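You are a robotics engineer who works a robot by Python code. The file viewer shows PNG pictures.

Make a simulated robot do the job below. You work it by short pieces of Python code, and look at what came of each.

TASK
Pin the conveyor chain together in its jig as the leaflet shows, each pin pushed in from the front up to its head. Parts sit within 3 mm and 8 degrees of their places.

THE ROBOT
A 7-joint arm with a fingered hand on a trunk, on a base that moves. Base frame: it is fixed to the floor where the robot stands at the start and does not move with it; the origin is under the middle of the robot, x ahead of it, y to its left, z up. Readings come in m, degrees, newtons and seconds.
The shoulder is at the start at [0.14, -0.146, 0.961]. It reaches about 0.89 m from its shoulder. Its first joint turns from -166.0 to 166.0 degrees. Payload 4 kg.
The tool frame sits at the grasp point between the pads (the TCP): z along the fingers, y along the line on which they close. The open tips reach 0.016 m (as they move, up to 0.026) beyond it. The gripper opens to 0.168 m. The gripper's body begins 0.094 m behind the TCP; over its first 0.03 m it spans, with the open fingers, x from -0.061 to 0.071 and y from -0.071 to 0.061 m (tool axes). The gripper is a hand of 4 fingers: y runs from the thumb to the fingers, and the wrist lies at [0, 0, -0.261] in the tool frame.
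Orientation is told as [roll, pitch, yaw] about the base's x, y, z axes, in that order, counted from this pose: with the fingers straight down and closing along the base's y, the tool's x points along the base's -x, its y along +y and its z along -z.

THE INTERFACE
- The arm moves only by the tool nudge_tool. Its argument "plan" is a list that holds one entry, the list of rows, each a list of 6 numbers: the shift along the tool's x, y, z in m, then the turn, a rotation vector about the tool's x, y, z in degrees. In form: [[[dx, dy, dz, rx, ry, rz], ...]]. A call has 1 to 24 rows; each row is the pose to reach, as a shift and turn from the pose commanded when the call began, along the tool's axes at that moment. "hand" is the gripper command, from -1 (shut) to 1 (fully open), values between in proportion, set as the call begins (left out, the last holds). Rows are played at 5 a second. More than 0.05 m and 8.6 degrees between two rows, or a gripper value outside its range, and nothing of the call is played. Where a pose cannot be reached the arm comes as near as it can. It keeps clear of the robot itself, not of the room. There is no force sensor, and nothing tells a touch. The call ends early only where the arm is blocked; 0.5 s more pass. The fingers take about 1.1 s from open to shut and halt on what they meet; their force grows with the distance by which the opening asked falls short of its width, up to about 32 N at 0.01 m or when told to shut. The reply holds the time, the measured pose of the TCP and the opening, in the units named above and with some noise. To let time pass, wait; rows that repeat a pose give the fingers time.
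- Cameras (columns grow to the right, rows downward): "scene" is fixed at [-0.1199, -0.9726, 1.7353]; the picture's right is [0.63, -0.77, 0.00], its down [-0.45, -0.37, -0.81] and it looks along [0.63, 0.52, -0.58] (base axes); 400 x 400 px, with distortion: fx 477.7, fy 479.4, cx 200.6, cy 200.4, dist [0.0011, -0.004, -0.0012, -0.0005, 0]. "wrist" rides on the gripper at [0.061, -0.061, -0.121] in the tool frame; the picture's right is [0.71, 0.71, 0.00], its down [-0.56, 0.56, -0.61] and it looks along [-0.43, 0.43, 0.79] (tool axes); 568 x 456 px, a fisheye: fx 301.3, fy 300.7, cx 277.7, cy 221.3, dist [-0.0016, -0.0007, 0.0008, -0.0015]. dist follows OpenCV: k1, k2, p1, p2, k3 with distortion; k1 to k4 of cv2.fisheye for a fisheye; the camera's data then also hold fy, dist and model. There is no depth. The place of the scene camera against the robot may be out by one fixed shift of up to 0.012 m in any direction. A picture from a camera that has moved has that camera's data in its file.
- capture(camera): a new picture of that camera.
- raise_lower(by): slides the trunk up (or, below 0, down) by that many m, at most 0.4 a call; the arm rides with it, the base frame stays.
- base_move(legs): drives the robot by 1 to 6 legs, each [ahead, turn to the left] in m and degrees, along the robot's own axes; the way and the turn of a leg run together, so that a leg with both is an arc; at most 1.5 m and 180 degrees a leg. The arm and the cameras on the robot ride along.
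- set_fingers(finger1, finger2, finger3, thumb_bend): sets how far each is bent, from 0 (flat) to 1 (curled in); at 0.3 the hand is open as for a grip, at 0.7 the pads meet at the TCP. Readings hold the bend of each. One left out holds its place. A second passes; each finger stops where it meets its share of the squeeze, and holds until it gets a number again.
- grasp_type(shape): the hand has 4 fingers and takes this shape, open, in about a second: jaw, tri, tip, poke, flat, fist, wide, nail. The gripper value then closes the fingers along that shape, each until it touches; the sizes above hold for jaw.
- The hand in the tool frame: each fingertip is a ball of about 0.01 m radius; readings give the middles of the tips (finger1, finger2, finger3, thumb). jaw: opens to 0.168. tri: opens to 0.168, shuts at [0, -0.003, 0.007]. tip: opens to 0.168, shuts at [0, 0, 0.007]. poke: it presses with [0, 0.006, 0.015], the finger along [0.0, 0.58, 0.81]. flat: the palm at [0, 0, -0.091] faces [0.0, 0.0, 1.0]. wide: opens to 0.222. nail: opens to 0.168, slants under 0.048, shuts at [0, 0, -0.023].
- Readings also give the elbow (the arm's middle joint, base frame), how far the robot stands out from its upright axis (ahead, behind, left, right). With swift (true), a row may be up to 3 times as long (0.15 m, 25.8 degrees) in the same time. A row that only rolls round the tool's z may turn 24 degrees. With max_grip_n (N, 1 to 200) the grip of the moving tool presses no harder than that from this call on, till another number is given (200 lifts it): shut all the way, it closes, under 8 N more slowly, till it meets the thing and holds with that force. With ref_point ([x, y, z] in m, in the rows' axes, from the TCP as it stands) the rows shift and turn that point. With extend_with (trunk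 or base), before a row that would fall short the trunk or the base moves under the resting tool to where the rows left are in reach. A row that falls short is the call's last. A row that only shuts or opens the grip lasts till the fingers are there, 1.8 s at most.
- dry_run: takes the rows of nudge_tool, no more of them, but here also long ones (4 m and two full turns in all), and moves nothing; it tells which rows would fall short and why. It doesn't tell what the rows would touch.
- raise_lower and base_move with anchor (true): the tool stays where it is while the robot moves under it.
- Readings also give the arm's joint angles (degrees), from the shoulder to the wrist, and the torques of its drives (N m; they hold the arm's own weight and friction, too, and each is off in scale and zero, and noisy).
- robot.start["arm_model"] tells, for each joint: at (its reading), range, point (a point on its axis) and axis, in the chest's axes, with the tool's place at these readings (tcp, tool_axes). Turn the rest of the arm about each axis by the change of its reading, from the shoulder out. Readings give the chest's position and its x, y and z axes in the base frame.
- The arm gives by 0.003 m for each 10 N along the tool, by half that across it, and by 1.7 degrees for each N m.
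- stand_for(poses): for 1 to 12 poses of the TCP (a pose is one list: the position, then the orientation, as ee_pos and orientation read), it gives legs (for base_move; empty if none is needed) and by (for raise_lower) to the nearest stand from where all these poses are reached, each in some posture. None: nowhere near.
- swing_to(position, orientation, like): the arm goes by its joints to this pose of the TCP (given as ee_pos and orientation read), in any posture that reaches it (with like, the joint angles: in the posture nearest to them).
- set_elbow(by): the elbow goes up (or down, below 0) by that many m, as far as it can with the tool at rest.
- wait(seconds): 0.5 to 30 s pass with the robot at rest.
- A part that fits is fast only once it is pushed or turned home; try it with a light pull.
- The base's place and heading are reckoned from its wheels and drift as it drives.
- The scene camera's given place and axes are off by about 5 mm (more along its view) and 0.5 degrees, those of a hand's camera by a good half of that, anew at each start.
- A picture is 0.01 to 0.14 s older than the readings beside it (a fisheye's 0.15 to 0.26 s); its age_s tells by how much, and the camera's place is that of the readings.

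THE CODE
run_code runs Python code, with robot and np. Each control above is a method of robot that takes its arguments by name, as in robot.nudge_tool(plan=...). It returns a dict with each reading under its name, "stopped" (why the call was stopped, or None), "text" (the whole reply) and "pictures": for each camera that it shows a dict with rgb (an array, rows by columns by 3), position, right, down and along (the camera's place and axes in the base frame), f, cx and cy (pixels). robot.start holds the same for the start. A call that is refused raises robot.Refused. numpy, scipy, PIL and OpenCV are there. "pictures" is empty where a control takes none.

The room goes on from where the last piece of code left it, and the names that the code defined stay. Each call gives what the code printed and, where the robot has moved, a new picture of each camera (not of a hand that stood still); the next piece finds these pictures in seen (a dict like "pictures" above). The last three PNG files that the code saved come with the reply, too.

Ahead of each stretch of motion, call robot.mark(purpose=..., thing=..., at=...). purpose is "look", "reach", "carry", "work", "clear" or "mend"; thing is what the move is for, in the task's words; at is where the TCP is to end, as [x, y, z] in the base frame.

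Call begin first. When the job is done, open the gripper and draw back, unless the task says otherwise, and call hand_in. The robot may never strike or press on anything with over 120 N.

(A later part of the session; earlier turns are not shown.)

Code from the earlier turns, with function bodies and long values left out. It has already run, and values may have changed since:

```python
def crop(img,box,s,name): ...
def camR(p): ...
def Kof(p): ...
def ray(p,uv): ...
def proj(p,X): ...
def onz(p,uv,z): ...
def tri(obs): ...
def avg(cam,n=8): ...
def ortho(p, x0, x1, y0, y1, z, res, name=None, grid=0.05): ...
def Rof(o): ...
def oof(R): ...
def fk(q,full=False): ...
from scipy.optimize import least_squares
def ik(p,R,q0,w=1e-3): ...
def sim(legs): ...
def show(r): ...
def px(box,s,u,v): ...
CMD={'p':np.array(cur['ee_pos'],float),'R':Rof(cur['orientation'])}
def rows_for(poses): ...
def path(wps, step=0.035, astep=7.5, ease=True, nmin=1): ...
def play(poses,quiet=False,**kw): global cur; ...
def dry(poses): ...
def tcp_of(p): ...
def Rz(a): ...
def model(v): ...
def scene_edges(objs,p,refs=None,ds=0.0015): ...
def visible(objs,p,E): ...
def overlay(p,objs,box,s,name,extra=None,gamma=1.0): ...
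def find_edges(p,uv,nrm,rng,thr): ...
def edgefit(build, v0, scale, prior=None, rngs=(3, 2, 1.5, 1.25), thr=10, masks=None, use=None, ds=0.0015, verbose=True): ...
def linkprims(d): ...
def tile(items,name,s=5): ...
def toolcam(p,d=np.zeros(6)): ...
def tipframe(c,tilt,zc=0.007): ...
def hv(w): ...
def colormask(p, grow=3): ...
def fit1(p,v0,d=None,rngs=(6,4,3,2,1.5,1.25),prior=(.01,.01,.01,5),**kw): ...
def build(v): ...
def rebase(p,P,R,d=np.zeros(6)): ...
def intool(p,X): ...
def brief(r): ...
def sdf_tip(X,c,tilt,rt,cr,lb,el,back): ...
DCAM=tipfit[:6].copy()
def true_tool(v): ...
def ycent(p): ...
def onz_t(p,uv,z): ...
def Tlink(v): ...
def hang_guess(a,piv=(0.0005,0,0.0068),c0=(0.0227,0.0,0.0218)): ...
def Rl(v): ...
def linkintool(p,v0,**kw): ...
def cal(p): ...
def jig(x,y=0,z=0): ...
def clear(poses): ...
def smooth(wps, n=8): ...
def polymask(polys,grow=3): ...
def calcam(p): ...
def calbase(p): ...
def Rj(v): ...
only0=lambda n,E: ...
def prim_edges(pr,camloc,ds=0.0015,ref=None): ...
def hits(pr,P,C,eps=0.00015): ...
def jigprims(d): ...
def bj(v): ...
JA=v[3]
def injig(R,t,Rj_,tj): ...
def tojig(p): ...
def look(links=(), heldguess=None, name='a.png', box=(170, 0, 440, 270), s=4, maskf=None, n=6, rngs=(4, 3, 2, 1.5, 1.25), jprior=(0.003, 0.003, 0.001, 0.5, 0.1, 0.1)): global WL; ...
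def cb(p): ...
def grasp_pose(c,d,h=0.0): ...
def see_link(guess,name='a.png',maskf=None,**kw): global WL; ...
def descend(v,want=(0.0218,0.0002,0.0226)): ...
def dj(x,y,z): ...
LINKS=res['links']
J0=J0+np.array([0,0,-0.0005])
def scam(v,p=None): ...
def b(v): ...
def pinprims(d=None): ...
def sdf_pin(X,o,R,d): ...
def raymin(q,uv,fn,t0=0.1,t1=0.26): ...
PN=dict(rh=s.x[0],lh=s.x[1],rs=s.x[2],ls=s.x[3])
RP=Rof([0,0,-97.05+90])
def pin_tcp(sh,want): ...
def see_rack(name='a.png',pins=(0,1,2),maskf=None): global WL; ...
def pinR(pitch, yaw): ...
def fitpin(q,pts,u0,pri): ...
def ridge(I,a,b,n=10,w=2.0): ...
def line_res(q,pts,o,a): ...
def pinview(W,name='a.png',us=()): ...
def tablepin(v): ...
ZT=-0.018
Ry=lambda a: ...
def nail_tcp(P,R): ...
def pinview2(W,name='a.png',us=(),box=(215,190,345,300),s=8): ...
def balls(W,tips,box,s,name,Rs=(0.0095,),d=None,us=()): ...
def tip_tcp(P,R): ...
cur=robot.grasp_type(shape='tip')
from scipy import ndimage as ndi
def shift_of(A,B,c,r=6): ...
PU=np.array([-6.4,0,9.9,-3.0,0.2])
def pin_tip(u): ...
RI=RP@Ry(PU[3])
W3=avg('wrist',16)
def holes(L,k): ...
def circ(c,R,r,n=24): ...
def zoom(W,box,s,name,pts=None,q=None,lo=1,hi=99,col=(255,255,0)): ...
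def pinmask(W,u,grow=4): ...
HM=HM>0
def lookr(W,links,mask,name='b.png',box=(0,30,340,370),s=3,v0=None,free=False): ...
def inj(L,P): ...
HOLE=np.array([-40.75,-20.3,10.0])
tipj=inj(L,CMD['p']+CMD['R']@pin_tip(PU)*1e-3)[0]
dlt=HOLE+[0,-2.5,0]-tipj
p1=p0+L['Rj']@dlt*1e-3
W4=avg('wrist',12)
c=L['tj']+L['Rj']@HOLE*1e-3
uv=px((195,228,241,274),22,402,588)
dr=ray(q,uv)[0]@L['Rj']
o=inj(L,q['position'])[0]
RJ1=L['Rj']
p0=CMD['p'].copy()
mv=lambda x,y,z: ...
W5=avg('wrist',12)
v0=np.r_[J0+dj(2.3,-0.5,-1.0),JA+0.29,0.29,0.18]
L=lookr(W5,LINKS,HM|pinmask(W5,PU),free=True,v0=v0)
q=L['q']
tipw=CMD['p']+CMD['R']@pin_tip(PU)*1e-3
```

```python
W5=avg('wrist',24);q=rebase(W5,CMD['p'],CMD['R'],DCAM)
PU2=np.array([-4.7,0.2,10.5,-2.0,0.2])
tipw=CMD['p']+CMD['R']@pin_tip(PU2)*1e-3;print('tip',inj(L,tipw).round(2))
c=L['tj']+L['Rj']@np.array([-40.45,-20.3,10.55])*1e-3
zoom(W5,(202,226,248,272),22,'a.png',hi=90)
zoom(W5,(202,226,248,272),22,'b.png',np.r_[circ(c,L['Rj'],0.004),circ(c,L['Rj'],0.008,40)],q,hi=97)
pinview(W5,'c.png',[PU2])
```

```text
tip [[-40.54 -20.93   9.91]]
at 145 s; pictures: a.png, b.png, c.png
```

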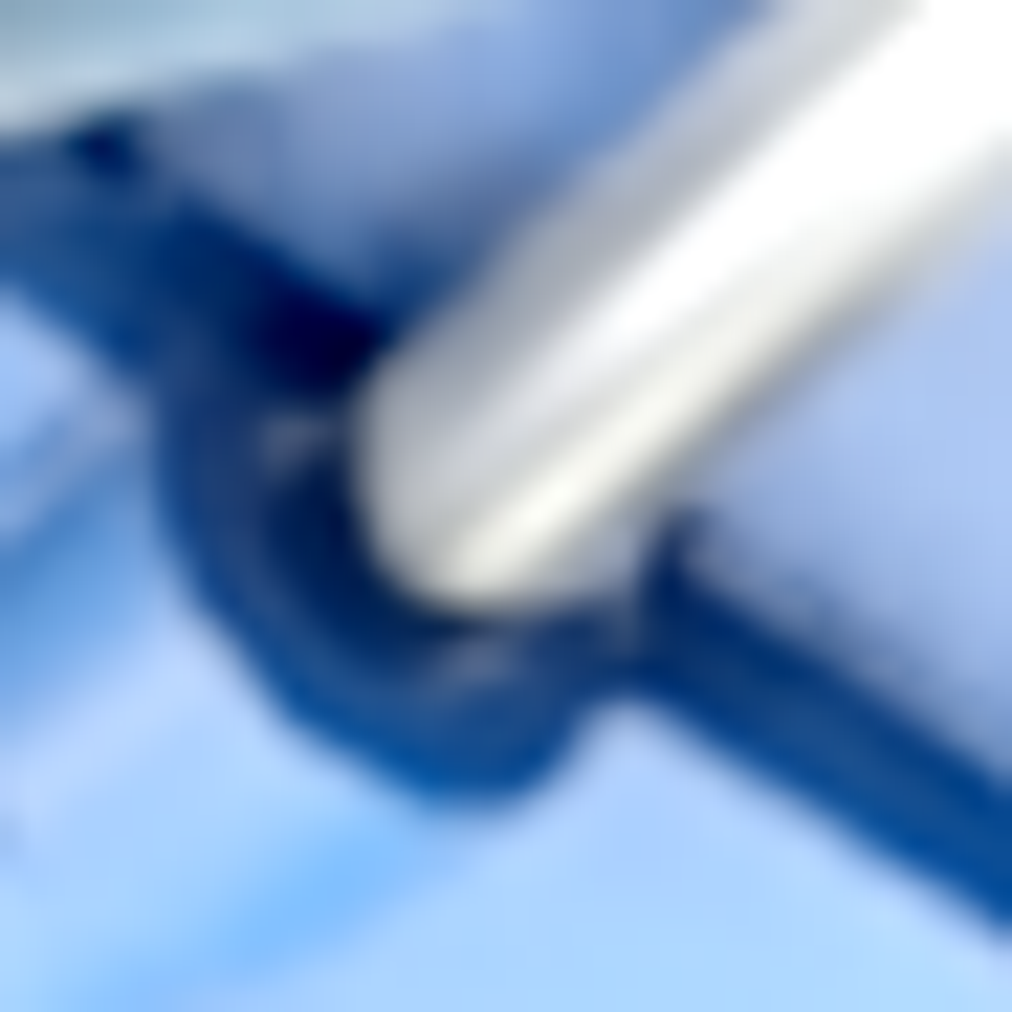

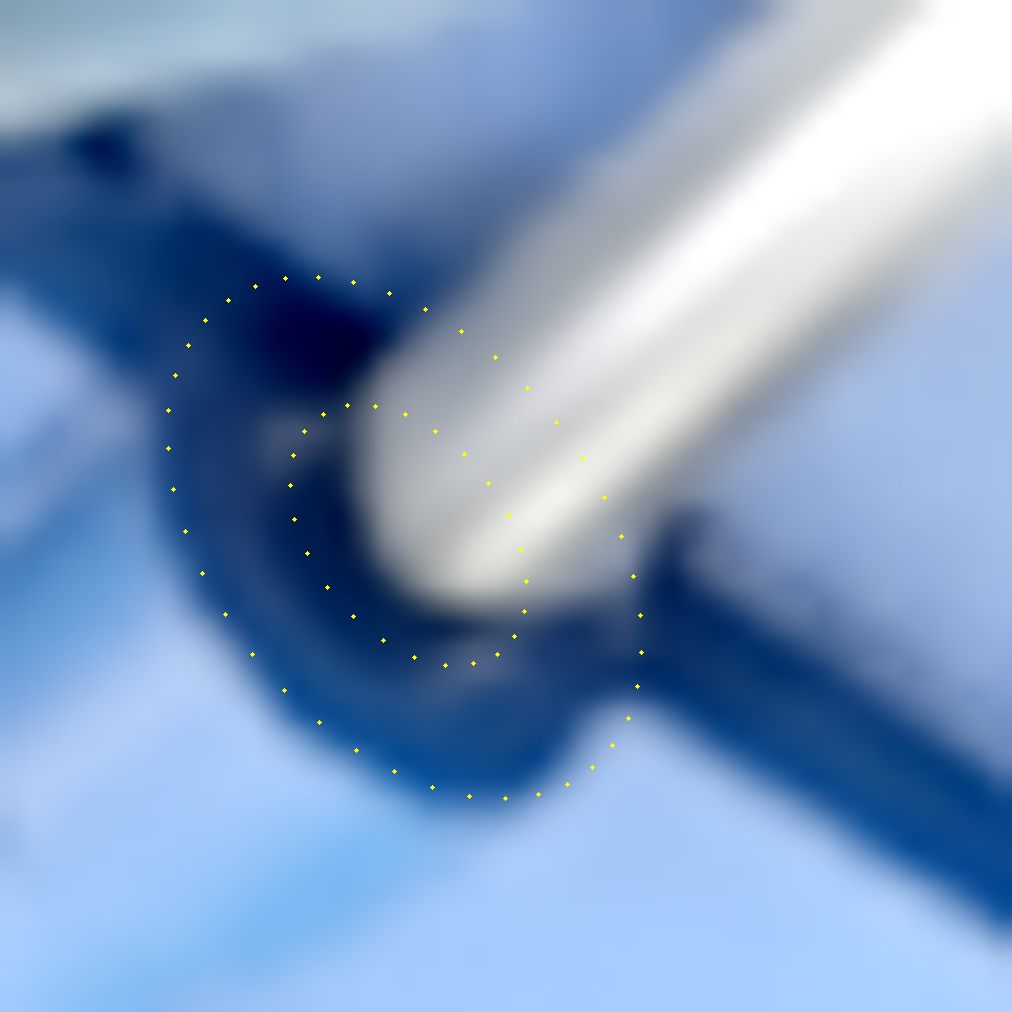

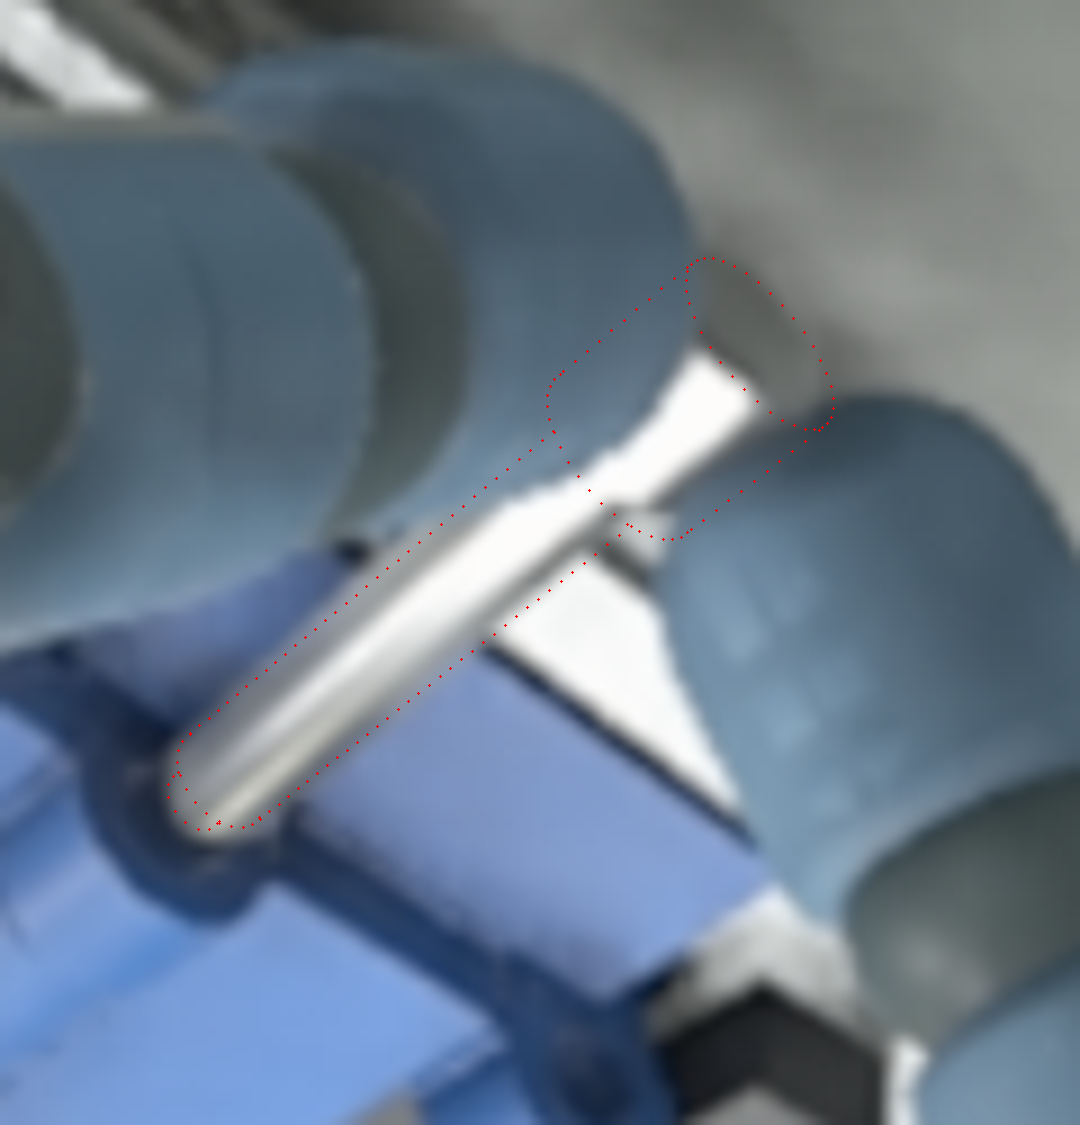

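```python
p0=CMD['p'].copy();PU=PU2.copy()
robot.mark(purpose='mend',thing='first pin',at=mv(0.9,-4,2.6)[0].round(4).tolist())
play([mv(0,-3.8,0),mv(0.9,-4,2.6),mv(0.9,-4,2.6),mv(0.9,-4,2.6)],quiet=True);brief(cur);print(cur['ee_pos'],CMD['p'],cur['orientation'],cur['clock'],cur['joint torques'])
W6=avg('wrist',16);v0=np.r_[J0+dj(2.3,-0.5,-1.0),JA+0.29,0.29,0.18];L=lookr(W6,LINKS,HM|pinmask(W6,PU),free=True,v0=v0,name='c.png');q=L['q']
tipw=CMD['p']+CMD['R']@pin_tip(PU)*1e-3;print('tip',inj(L,tipw).round(2))
c=L['tj']+L['Rj']@np.array([-40.45,-20.3,10.55])*1e-3
zoom(W6,(202,226,248,272),22,'b.png',np.r_[circ(c,L['Rj'],0.004),circ(c,L['Rj'],0.008,40)],q,hi=97)
pinview(W6,'a.png',[PU]);print(shift_of(W5,W6,(283,203)))
```

```text
z 0.8916 cmd 0.891 tau [-12.27, -4.98, 0.04, -0.03] tips [-0.0004, 0.0083, 0.0073] [0.0005, -0.0093, 0.0076] w 0.0002
[0.5907, -0.2861, 0.8916] [ 0.5883 -0.2877  0.891 ] [-0.3, -3.3, -7.1] 146.4 [0.09, 0.39, -12.27, -4.98, 0.04, -0.03, 0.09]
n [1322] rms px 0.447 med 0.323
jig shift [ 2.13 -0.37 -0.9 ] [0.33 0.32 0.22] [-0.17  1.4 ]
tip [[-39.74 -23.    12.38]]
(array([-6.54,  5.44]), np.float64(64.6))
at 146 s; pictures: scene, wrist, c.png, b.png, a.png
```

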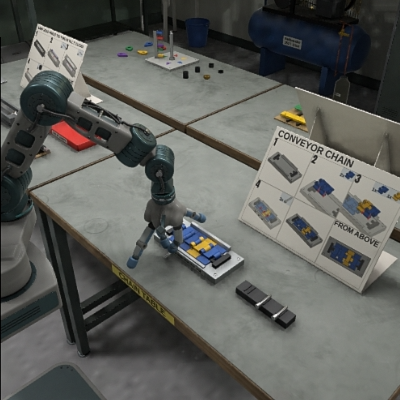

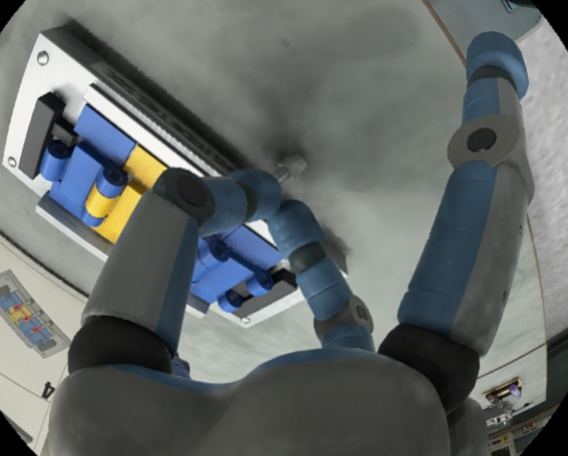

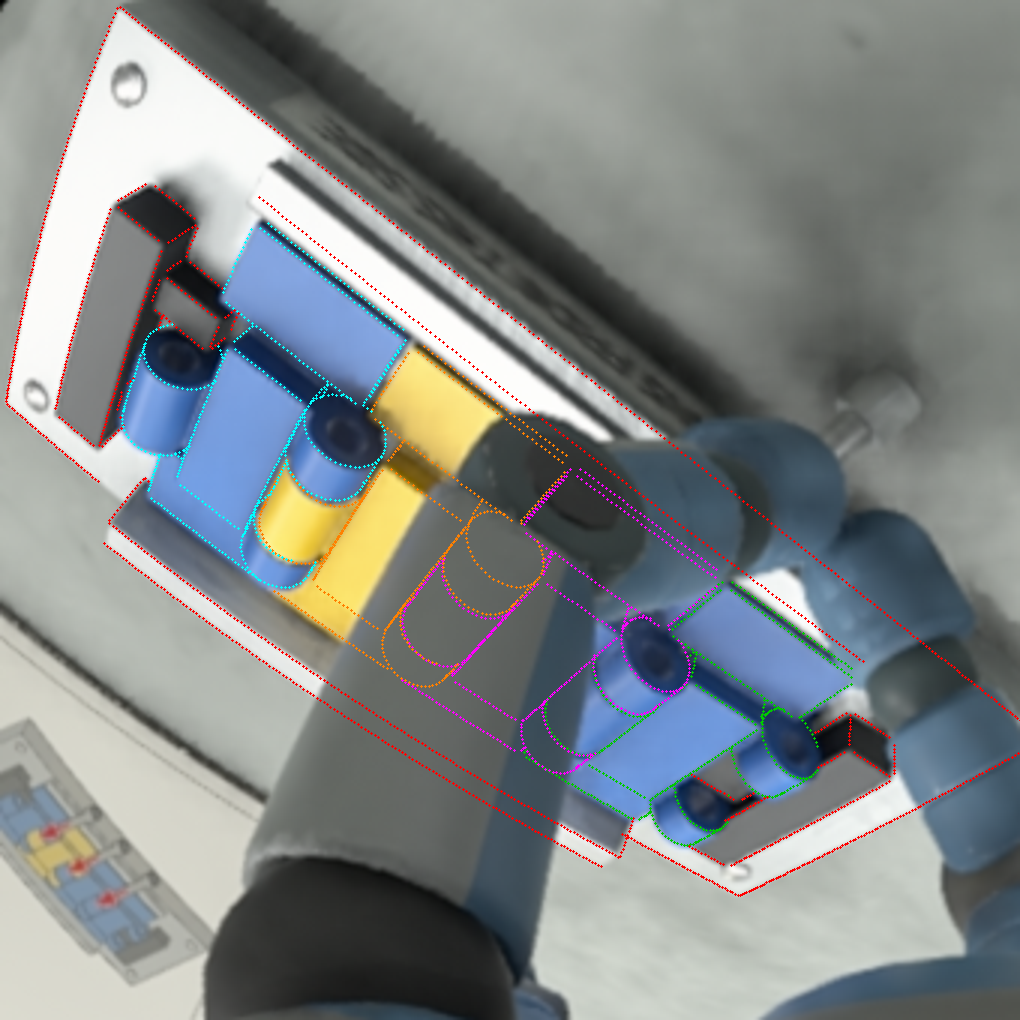

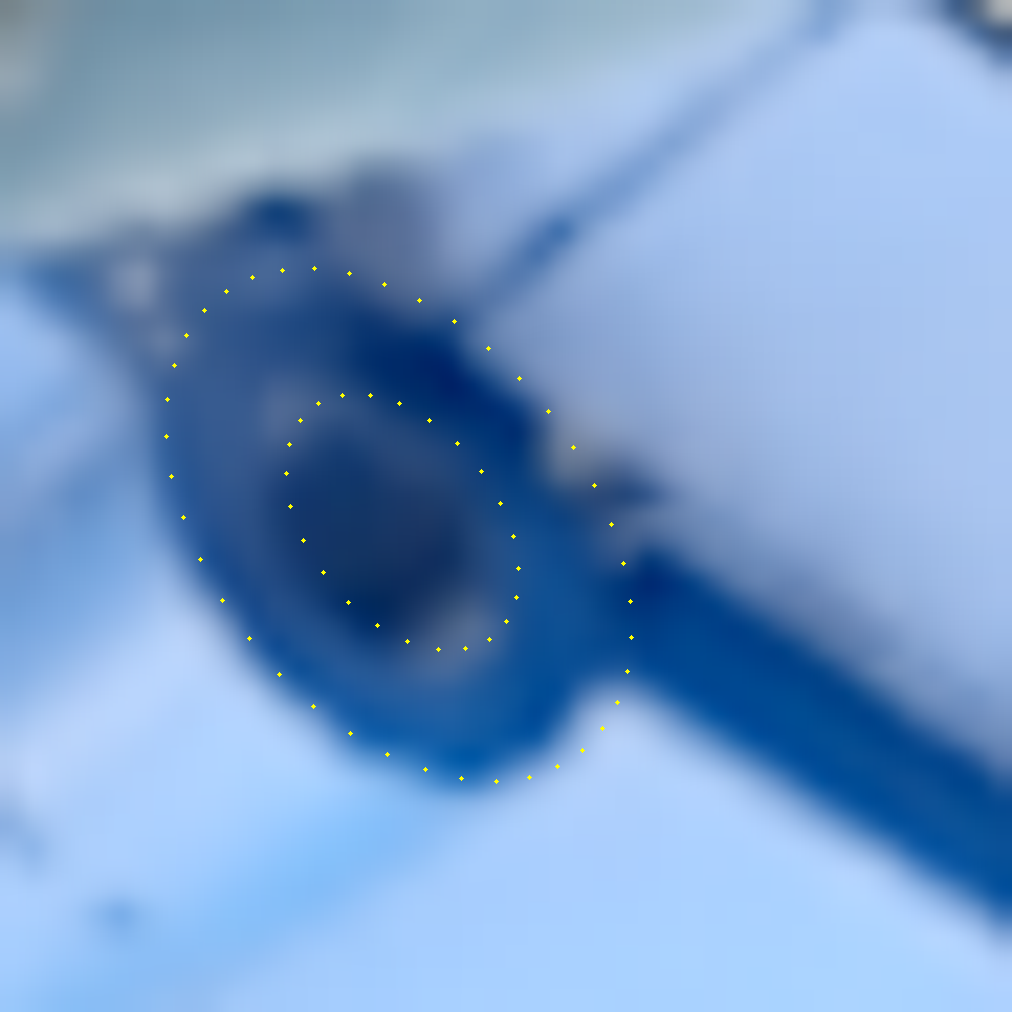

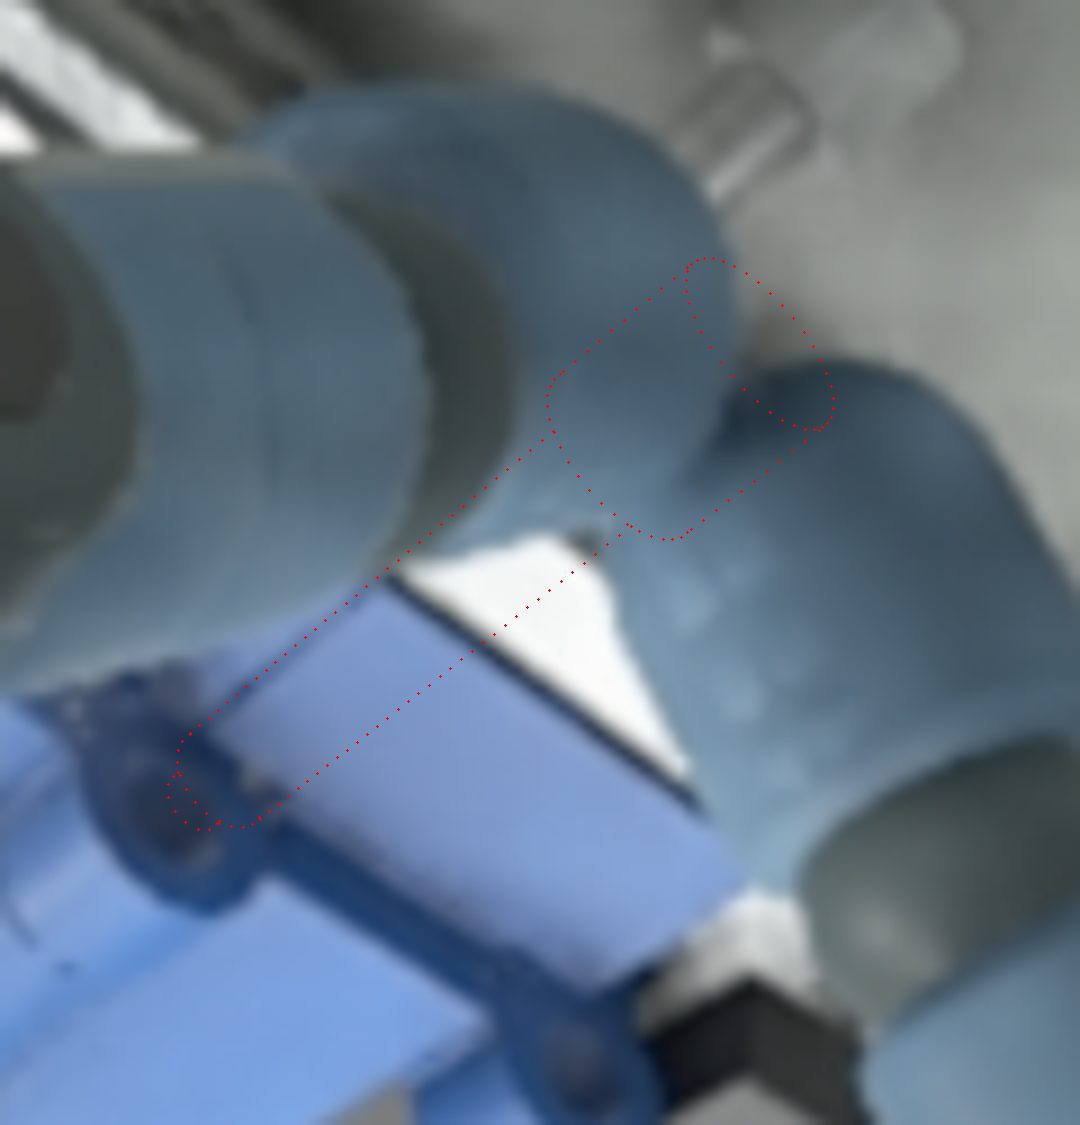

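```python
W=avg('wrist',6);S=avg('scene',8)
crop(W['rgb'],(180,80,400,300),5,'a.png');crop(S['rgb'],(100,205,220,325),8,'b.png')
```

```text
at 146 s; pictures: a.png, b.png
```

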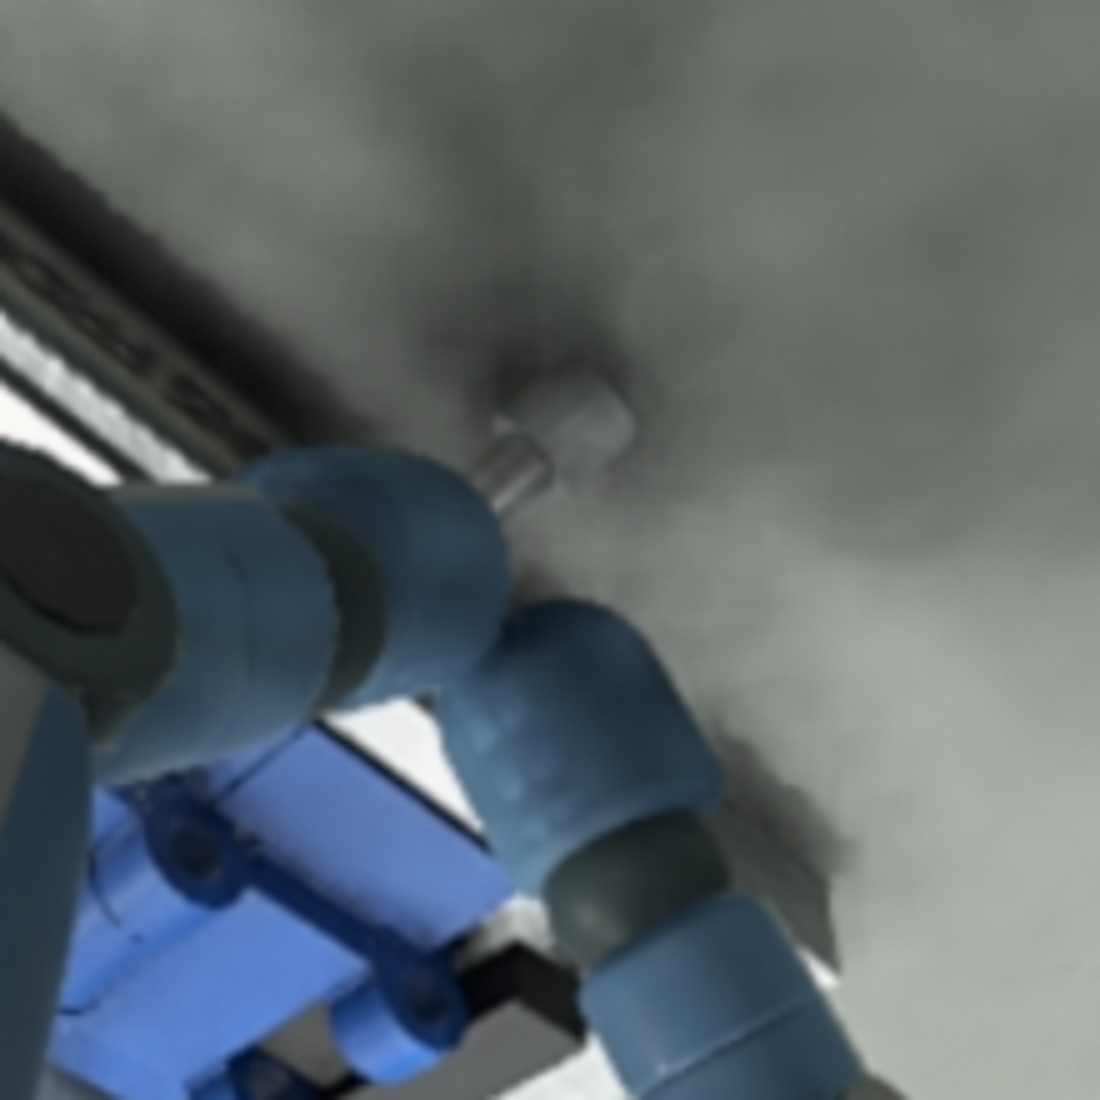

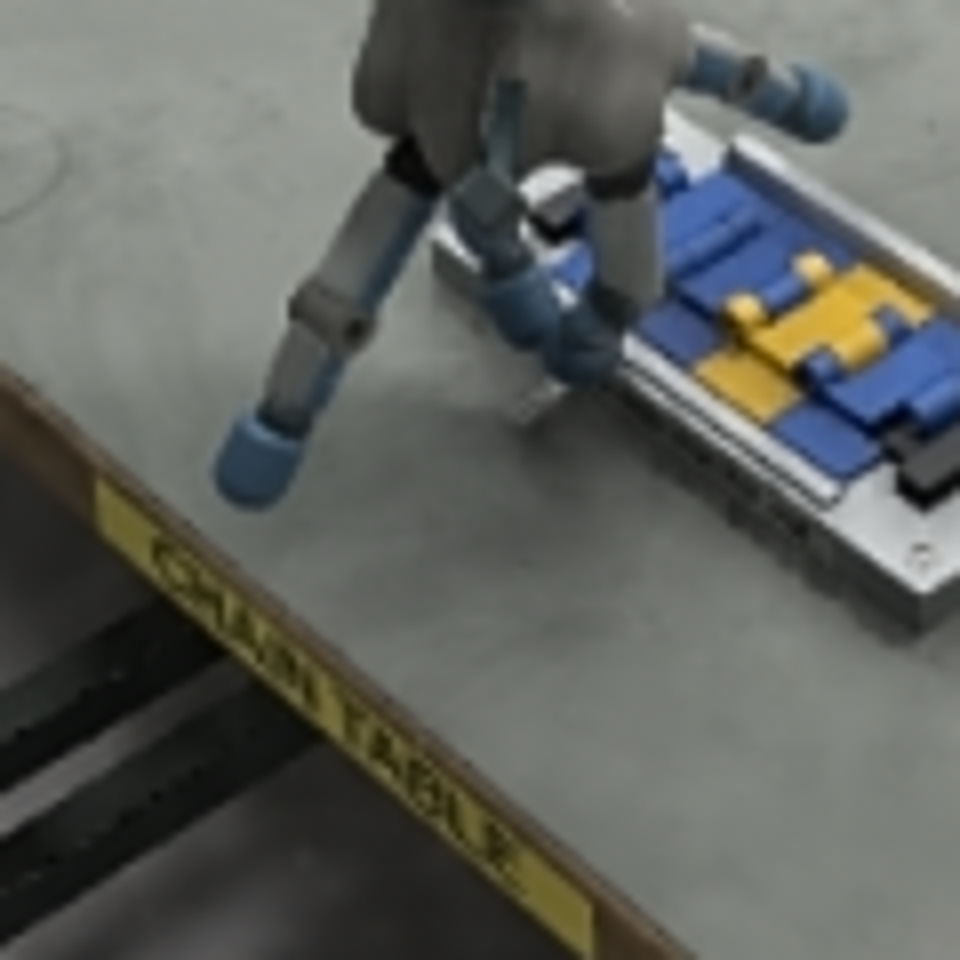

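```python
JS=np.array([2.1,-0.6,-0.9])
def jg(x,y,z): return jig(*((np.array([x,y,z],float)+JS)*1e-3))
def tj(P): return tojig(P)*1e3-JS
q=rebase(W,CMD['p'],CMD['R'],DCAM);box=(180,80,400,300)
for uv,z in (((565,420),-10.8),((520,462),-8.5),((492,492),-6.5)):
    print(tj(onz(q,px(box,5,*uv),jg(0,0,z)[2])[0]).round(1))
RT=RP@Ry(-6);TM=np.array([0,0,0.0068])
p=tip_tcp(jg(-40,-90,8),RT);print(tj(p),tj(CMD['p']))
dry([(p,RT),(tip_tcp(jg(-40,-90,-8),RT),RT)])
```

```text
[-36.8 -83.4 -10.8]
[-36.4 -77.   -8.5]
[-36.2 -72.9  -6.5]
[-39.9964 -90.7108  14.7627] [-38.9398 -69.2364  22.2097]
every row is in reach
fingertips at the last pose, as now bent (base frame): [[0.445, -0.267, 0.868], [0.571, -0.274, 0.862], [0.69, -0.297, 0.895], [0.569, -0.291, 0.862]]
at 146 s; pictures: scene, wrist
```

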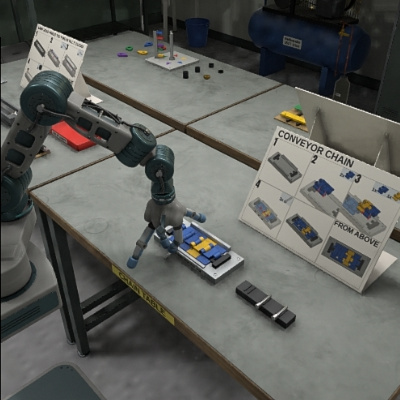

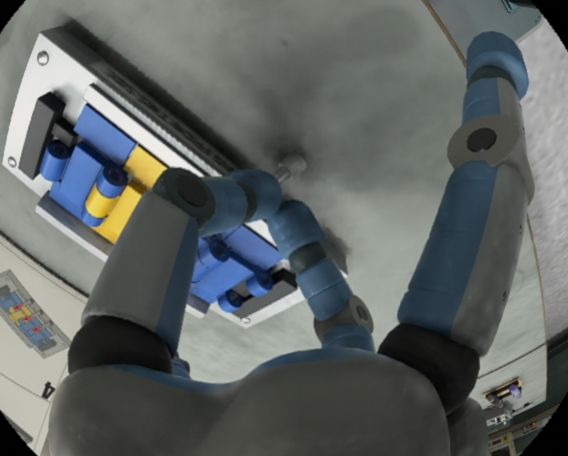

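```python
p=tip_tcp(jg(-36.6,-81.5,0),RT)
robot.mark(purpose='mend',thing='first pin',at=tip_tcp(jg(-36.6,-81.5,-8),RT).round(4).tolist())
p0=CMD['p'].copy()
poses=path([(p0+dj(1,-7,-1),RP@Ry(-5)),(p,RT)],step=0.009);poses+=[poses[-1]]*2
play(poses,hand=hv(0.02),max_grip_n=200,quiet=True);brief(cur);print(cur['bend'],cur['ee_pos'],CMD['p'],cur['orientation'],cur['clock'])
W=avg('wrist',12)
v0=np.r_[J0+dj(*JS),JA+0.29,0.29,0.18];HM2=ndi.binary_dilation(HM,iterations=14);L=lookr(W,LINKS,HM2,free=True,v0=v0,name='b.png');q=L['q']
def leanpin(L,x,y,al,yaw=0,zt=-18.0):
    a=Rz(yaw)@np.array([0,np.cos(np.radians(al)),np.sin(np.radians(al))]);e=np.cross(a,[0,0,1.]);e/=np.linalg.norm(e)
    z=zt+5.9*np.cos(np.radians(al))+11.3*np.sin(np.radians(al))
    return L['Rj']@np.array([e,a,np.cross(e,a)]).T,L['tj']+L['Rj']@np.array([x,y,z])*1e-3,pinprims()
overlay(q,[leanpin(L,-36.4,-77.5,29)],(200,150,330,280),8,'a.png',gamma=0.6)
```

```text
z 0.8768 cmd 0.8756 tau [-12.39, -4.67, 0.02, -0.02] tips [0.0003, 0.0204, 0.0067] [-0.0003, -0.0188, 0.0065] w 0.0209
[0.05, 0.65, 0.05, 0.65] [0.5782, -0.2878, 0.8768] [ 0.5751 -0.2884  0.8756] [0.1, -5.9, -7.3] 147.7
n [1045] rms px 0.489 med 0.367
jig shift [ 1.6  -1.21 -0.08] [ 0.22 -0.05  0.15] [-0.15  2.14]
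at 148 s; pictures: scene, wrist, b.png, a.png
```

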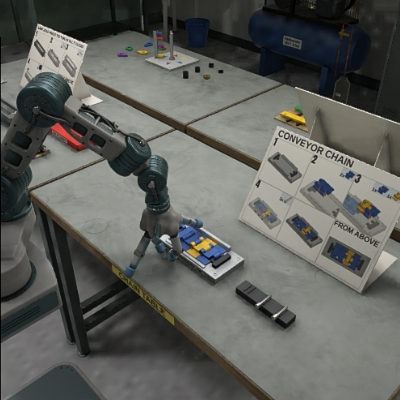

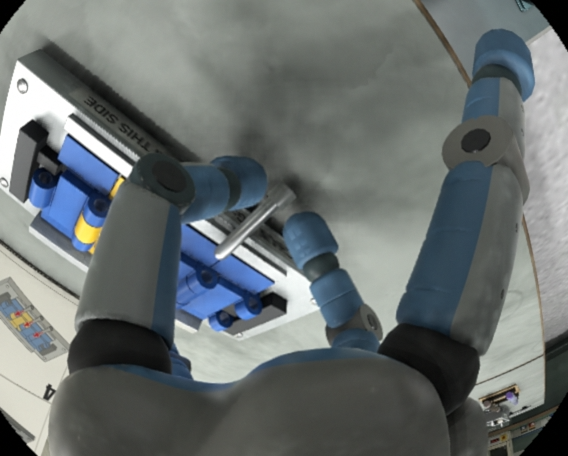

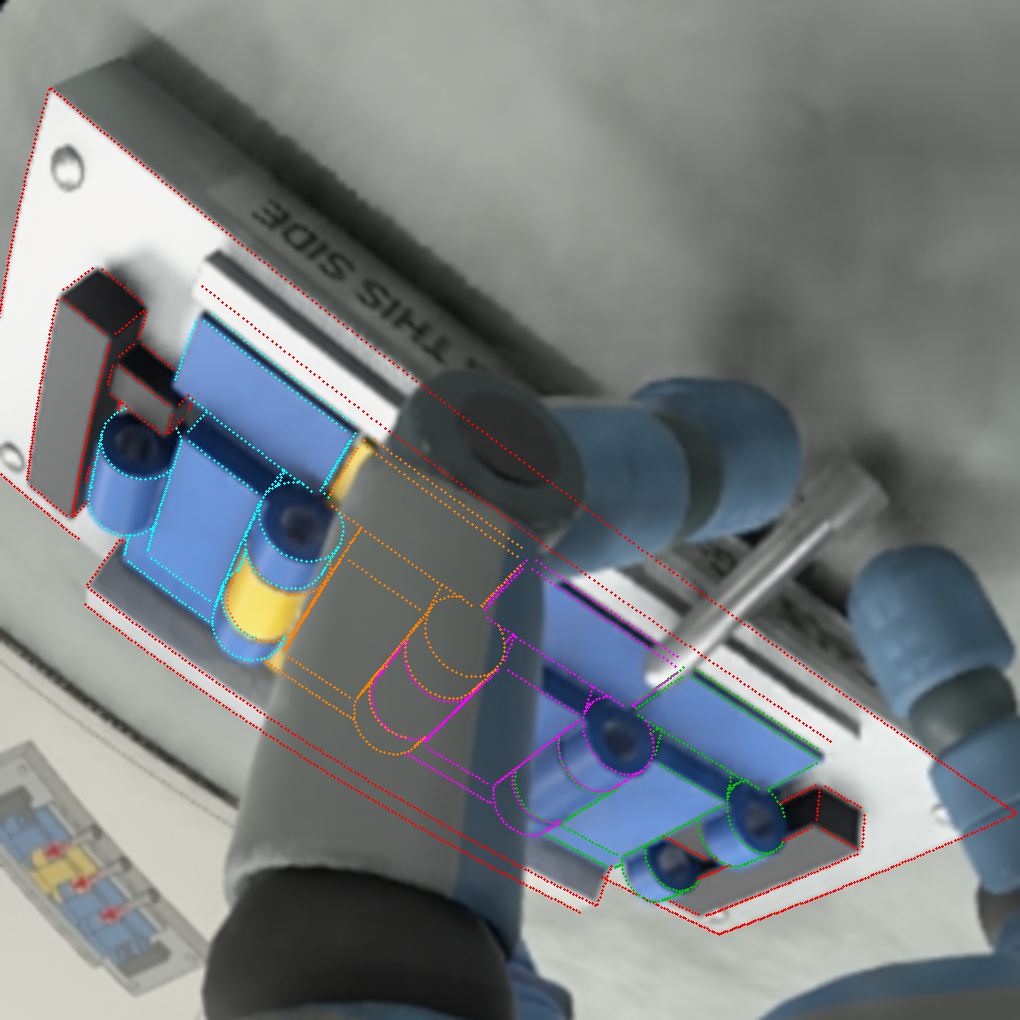

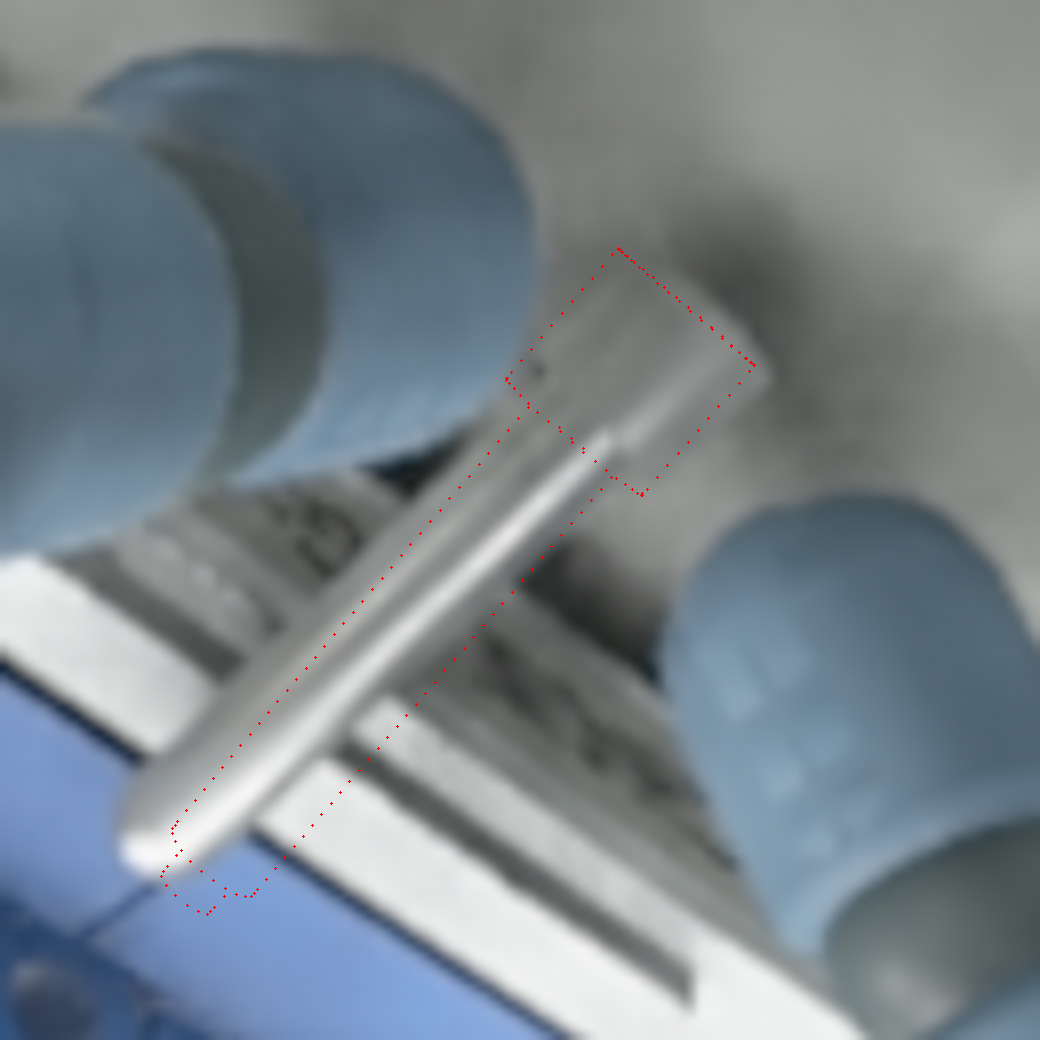

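```python
box=(200,150,330,280)
pts=np.array([px(box,8,*u) for u in [(142,765),(240,662),(318,585),(440,462),(247,825),(372,710),(522,588),(128,868),(768,378),(705,295),(735,325),(720,430)]])
def f(u):
    R,t,_=leanpin(L,*u);r=raymin(q,pts,lambda X:sdf_pin(X,t,R,PN))*1e3
    a=L['Rj'].T@R[:,1];o=inj(L,t)[0];n=np.cross([1,0,0],a);n/=np.linalg.norm(n)
    return np.r_[r,0.5*((o-[0,-55.3,0])@n-3.6)]
s=least_squares(f,[-36.41,-77.5,29,-5],jac='3-point',loss='soft_l1',f_scale=.3);LP=s.x;print(LP.round(2),s.fun.round(2))
o=leanpin(L,*LP);overlay(q,[o],box,8,'a.png',gamma=0.6)
print(inj(L,o[1]),inj(L,CMD['p']+CMD['R']@TM))
```

```text
[-36.36 -78.36  31.64 -10.18] [ 0.02  0.57  0.78  1.28  0.44  0.47  1.26  0.31 -0.04  0.09  0.21  0.11  1.33]
[[-36.3628 -78.3598  -7.0491]] [[-36.4176 -80.75    -0.9653]]
at 148 s; pictures: a.png
```

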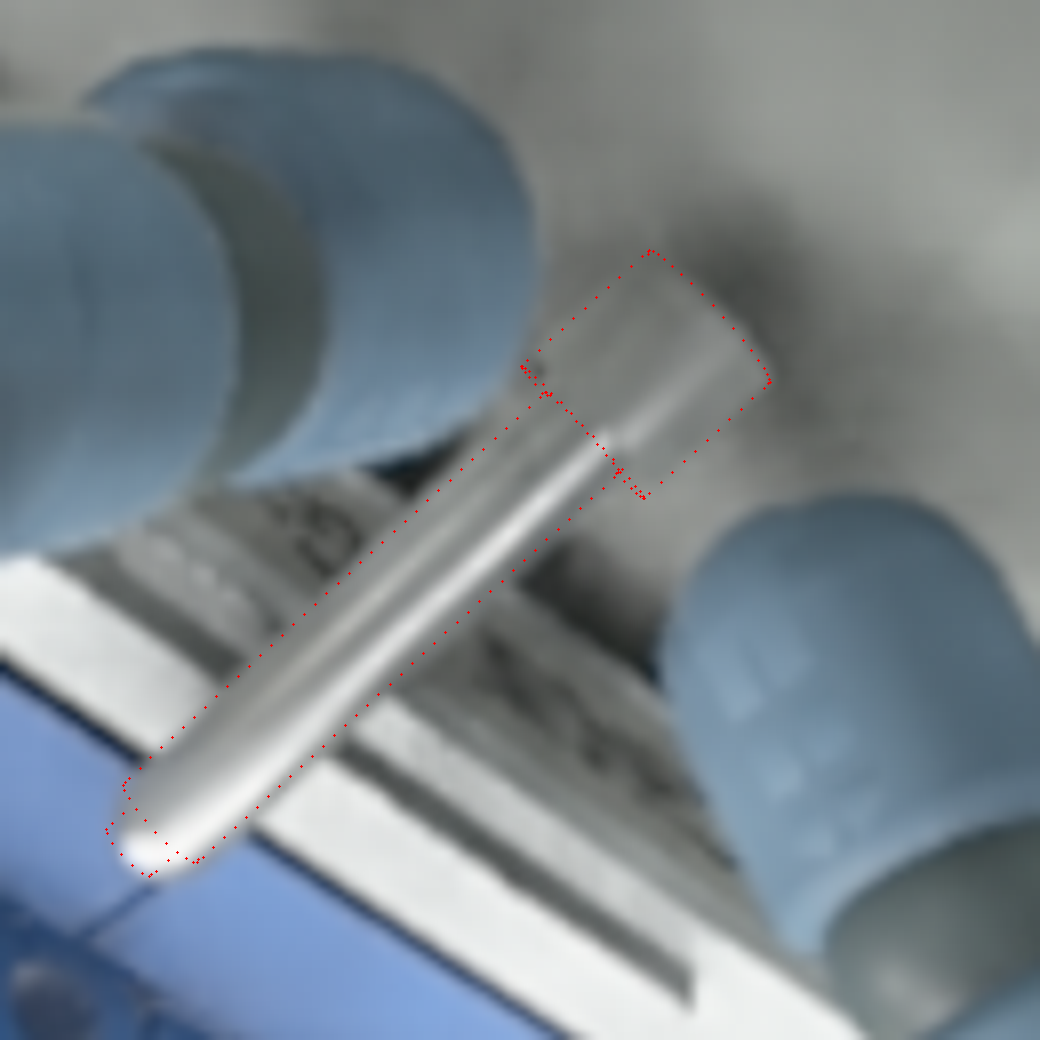

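```python
RT=Rz(-10)@RP@Ry(-5)
Pm=L['tj']+L['Rj']@np.array([-37.1,-82.6,-8])*1e-3;Pm[2]=J0[2]+ZT+0.0086
TM=np.array([0,0.0003,0.0067]);p=tip_tcp(Pm,RT)
poses=path([(p,RT)],step=0.004,astep=5);poses+=[poses[-1]]
play(poses,hand=hv(0.014),quiet=True);brief(cur)
play([(p,RT)]*4,hand=hv(0.002),max_grip_n=4,quiet=True);brief(cur);print(cur['bend'],cur['ee_pos'],CMD['p'],cur['orientation'],cur['clock'])
def toPU(R,t):
    s=CMD['R'].T@(t-CMD['p'])*1e3;a=CMD['R'].T@R[:,1];return np.r_[s,np.degrees(np.arcsin(-a[2])),np.degrees(np.arctan2(a[1],-a[0]))]
PU=toPU(*o[:2]);print(PU.round(2))
W0=avg('wrist',10);pinview2(W0,'a.png',[PU],box=(200,165,330,295))
```

```text
z 0.8675 cmd 0.867 tau [-11.52, -3.57, 0.04, 0.1] tips [-0.0001, 0.0109, 0.0037] [0.0002, -0.015, 0.005] w 0.0172
z 0.8681 cmd 0.867 tau [-10.06, -3.16, 0.45, 0.54] tips [-0.0001, 0.0109, 0.0037] [0.0002, -0.015, 0.005] w 0.0156
[0.2, 0.7, 0.13, 0.66] [0.5762, -0.2865, 0.8681] [ 0.5734 -0.2877  0.867 ] [0.1, -5.3, -17.1] 150.5
[-4.5   0.31  4.67 26.52 -0.18]
at 150 s; pictures: scene, wrist, a.png
```

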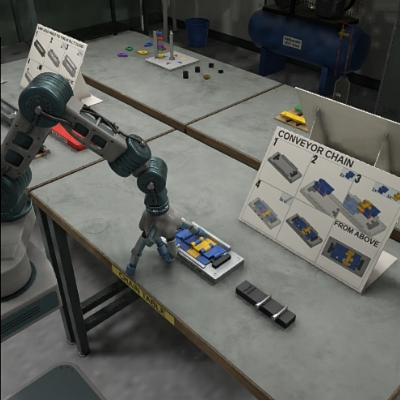

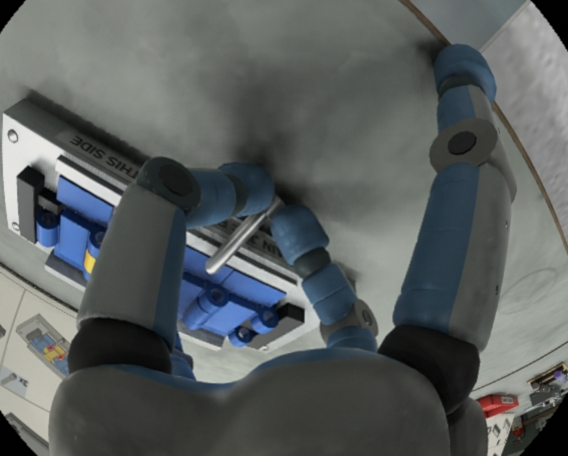

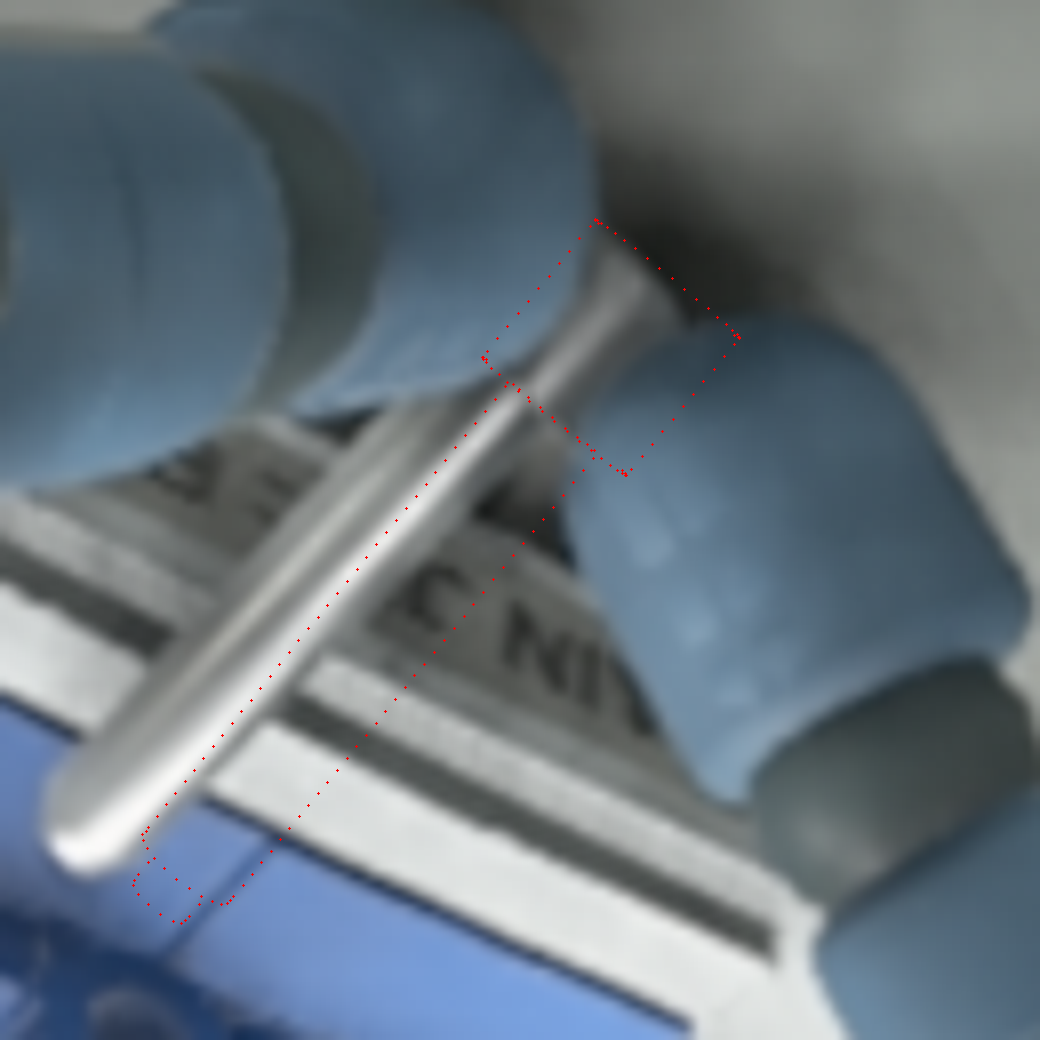

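```python
print(cur['fingertips'],cur['joint torques'])
W0=avg('wrist',10)
v0=np.r_[J0+dj(1.6,-1.2,-0.5),JA+0.22,0,0.15];L=lookr(W0,LINKS,HM2,free=True,v0=v0,name='b.png');q=L['q']
box=(200,165,330,295)
pts=np.array([px(box,8,*u) for u in [(80,742),(150,662),(235,570),(320,480),(375,425),(205,783),(300,680),(380,610),(475,510),(62,868),(690,322),(650,275)]])
def f(u):
    R,t,_=leanpin(L,*u);r=raymin(q,pts,lambda X:sdf_pin(X,t,R,PN))*1e3;r[:9]-=0.4
    a=L['Rj'].T@R[:,1];o=inj(L,t)[0];n=np.cross([1,0,0],a);n/=np.linalg.norm(n)
    return np.r_[r,0.5*((o-[0,-55.3,0])@n-3.9)]
s=least_squares(f,LP+[2,0,-2,-4],jac='3-point',loss='soft_l1',f_scale=.3);LP=s.x;print(LP.round(2),s.fun.round(2))
o=leanpin(L,*LP);overlay(q,[o],box,8,'a.png',gamma=0.6);PU=toPU(*o[:2]);print(PU.round(2))
```

```text
[[0.1064, 0.0003, 0.0001], [-0.0001, 0.0109, 0.0037], [-0.1145, 0.0, -0.0047], [0.0002, -0.015, 0.005]] [0.46, 0.44, -10.06, -3.16, 0.45, 0.54, 0.08]
n [830] rms px 0.437 med 0.309
jig shift [ 1.98 -2.33 -1.15] [0.5  0.19 0.58] [0.45 2.7 ]
[-33.2  -76.45  32.   -16.51] [-0.26  0.    0.12  0.17  0.08 -0.09 -0.28  0.3   0.22  0.39  0.09  0.21  0.89]
[-5.7  -3.42  5.08 26.42 -5.97]
at 150 s; pictures: b.png, a.png
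```

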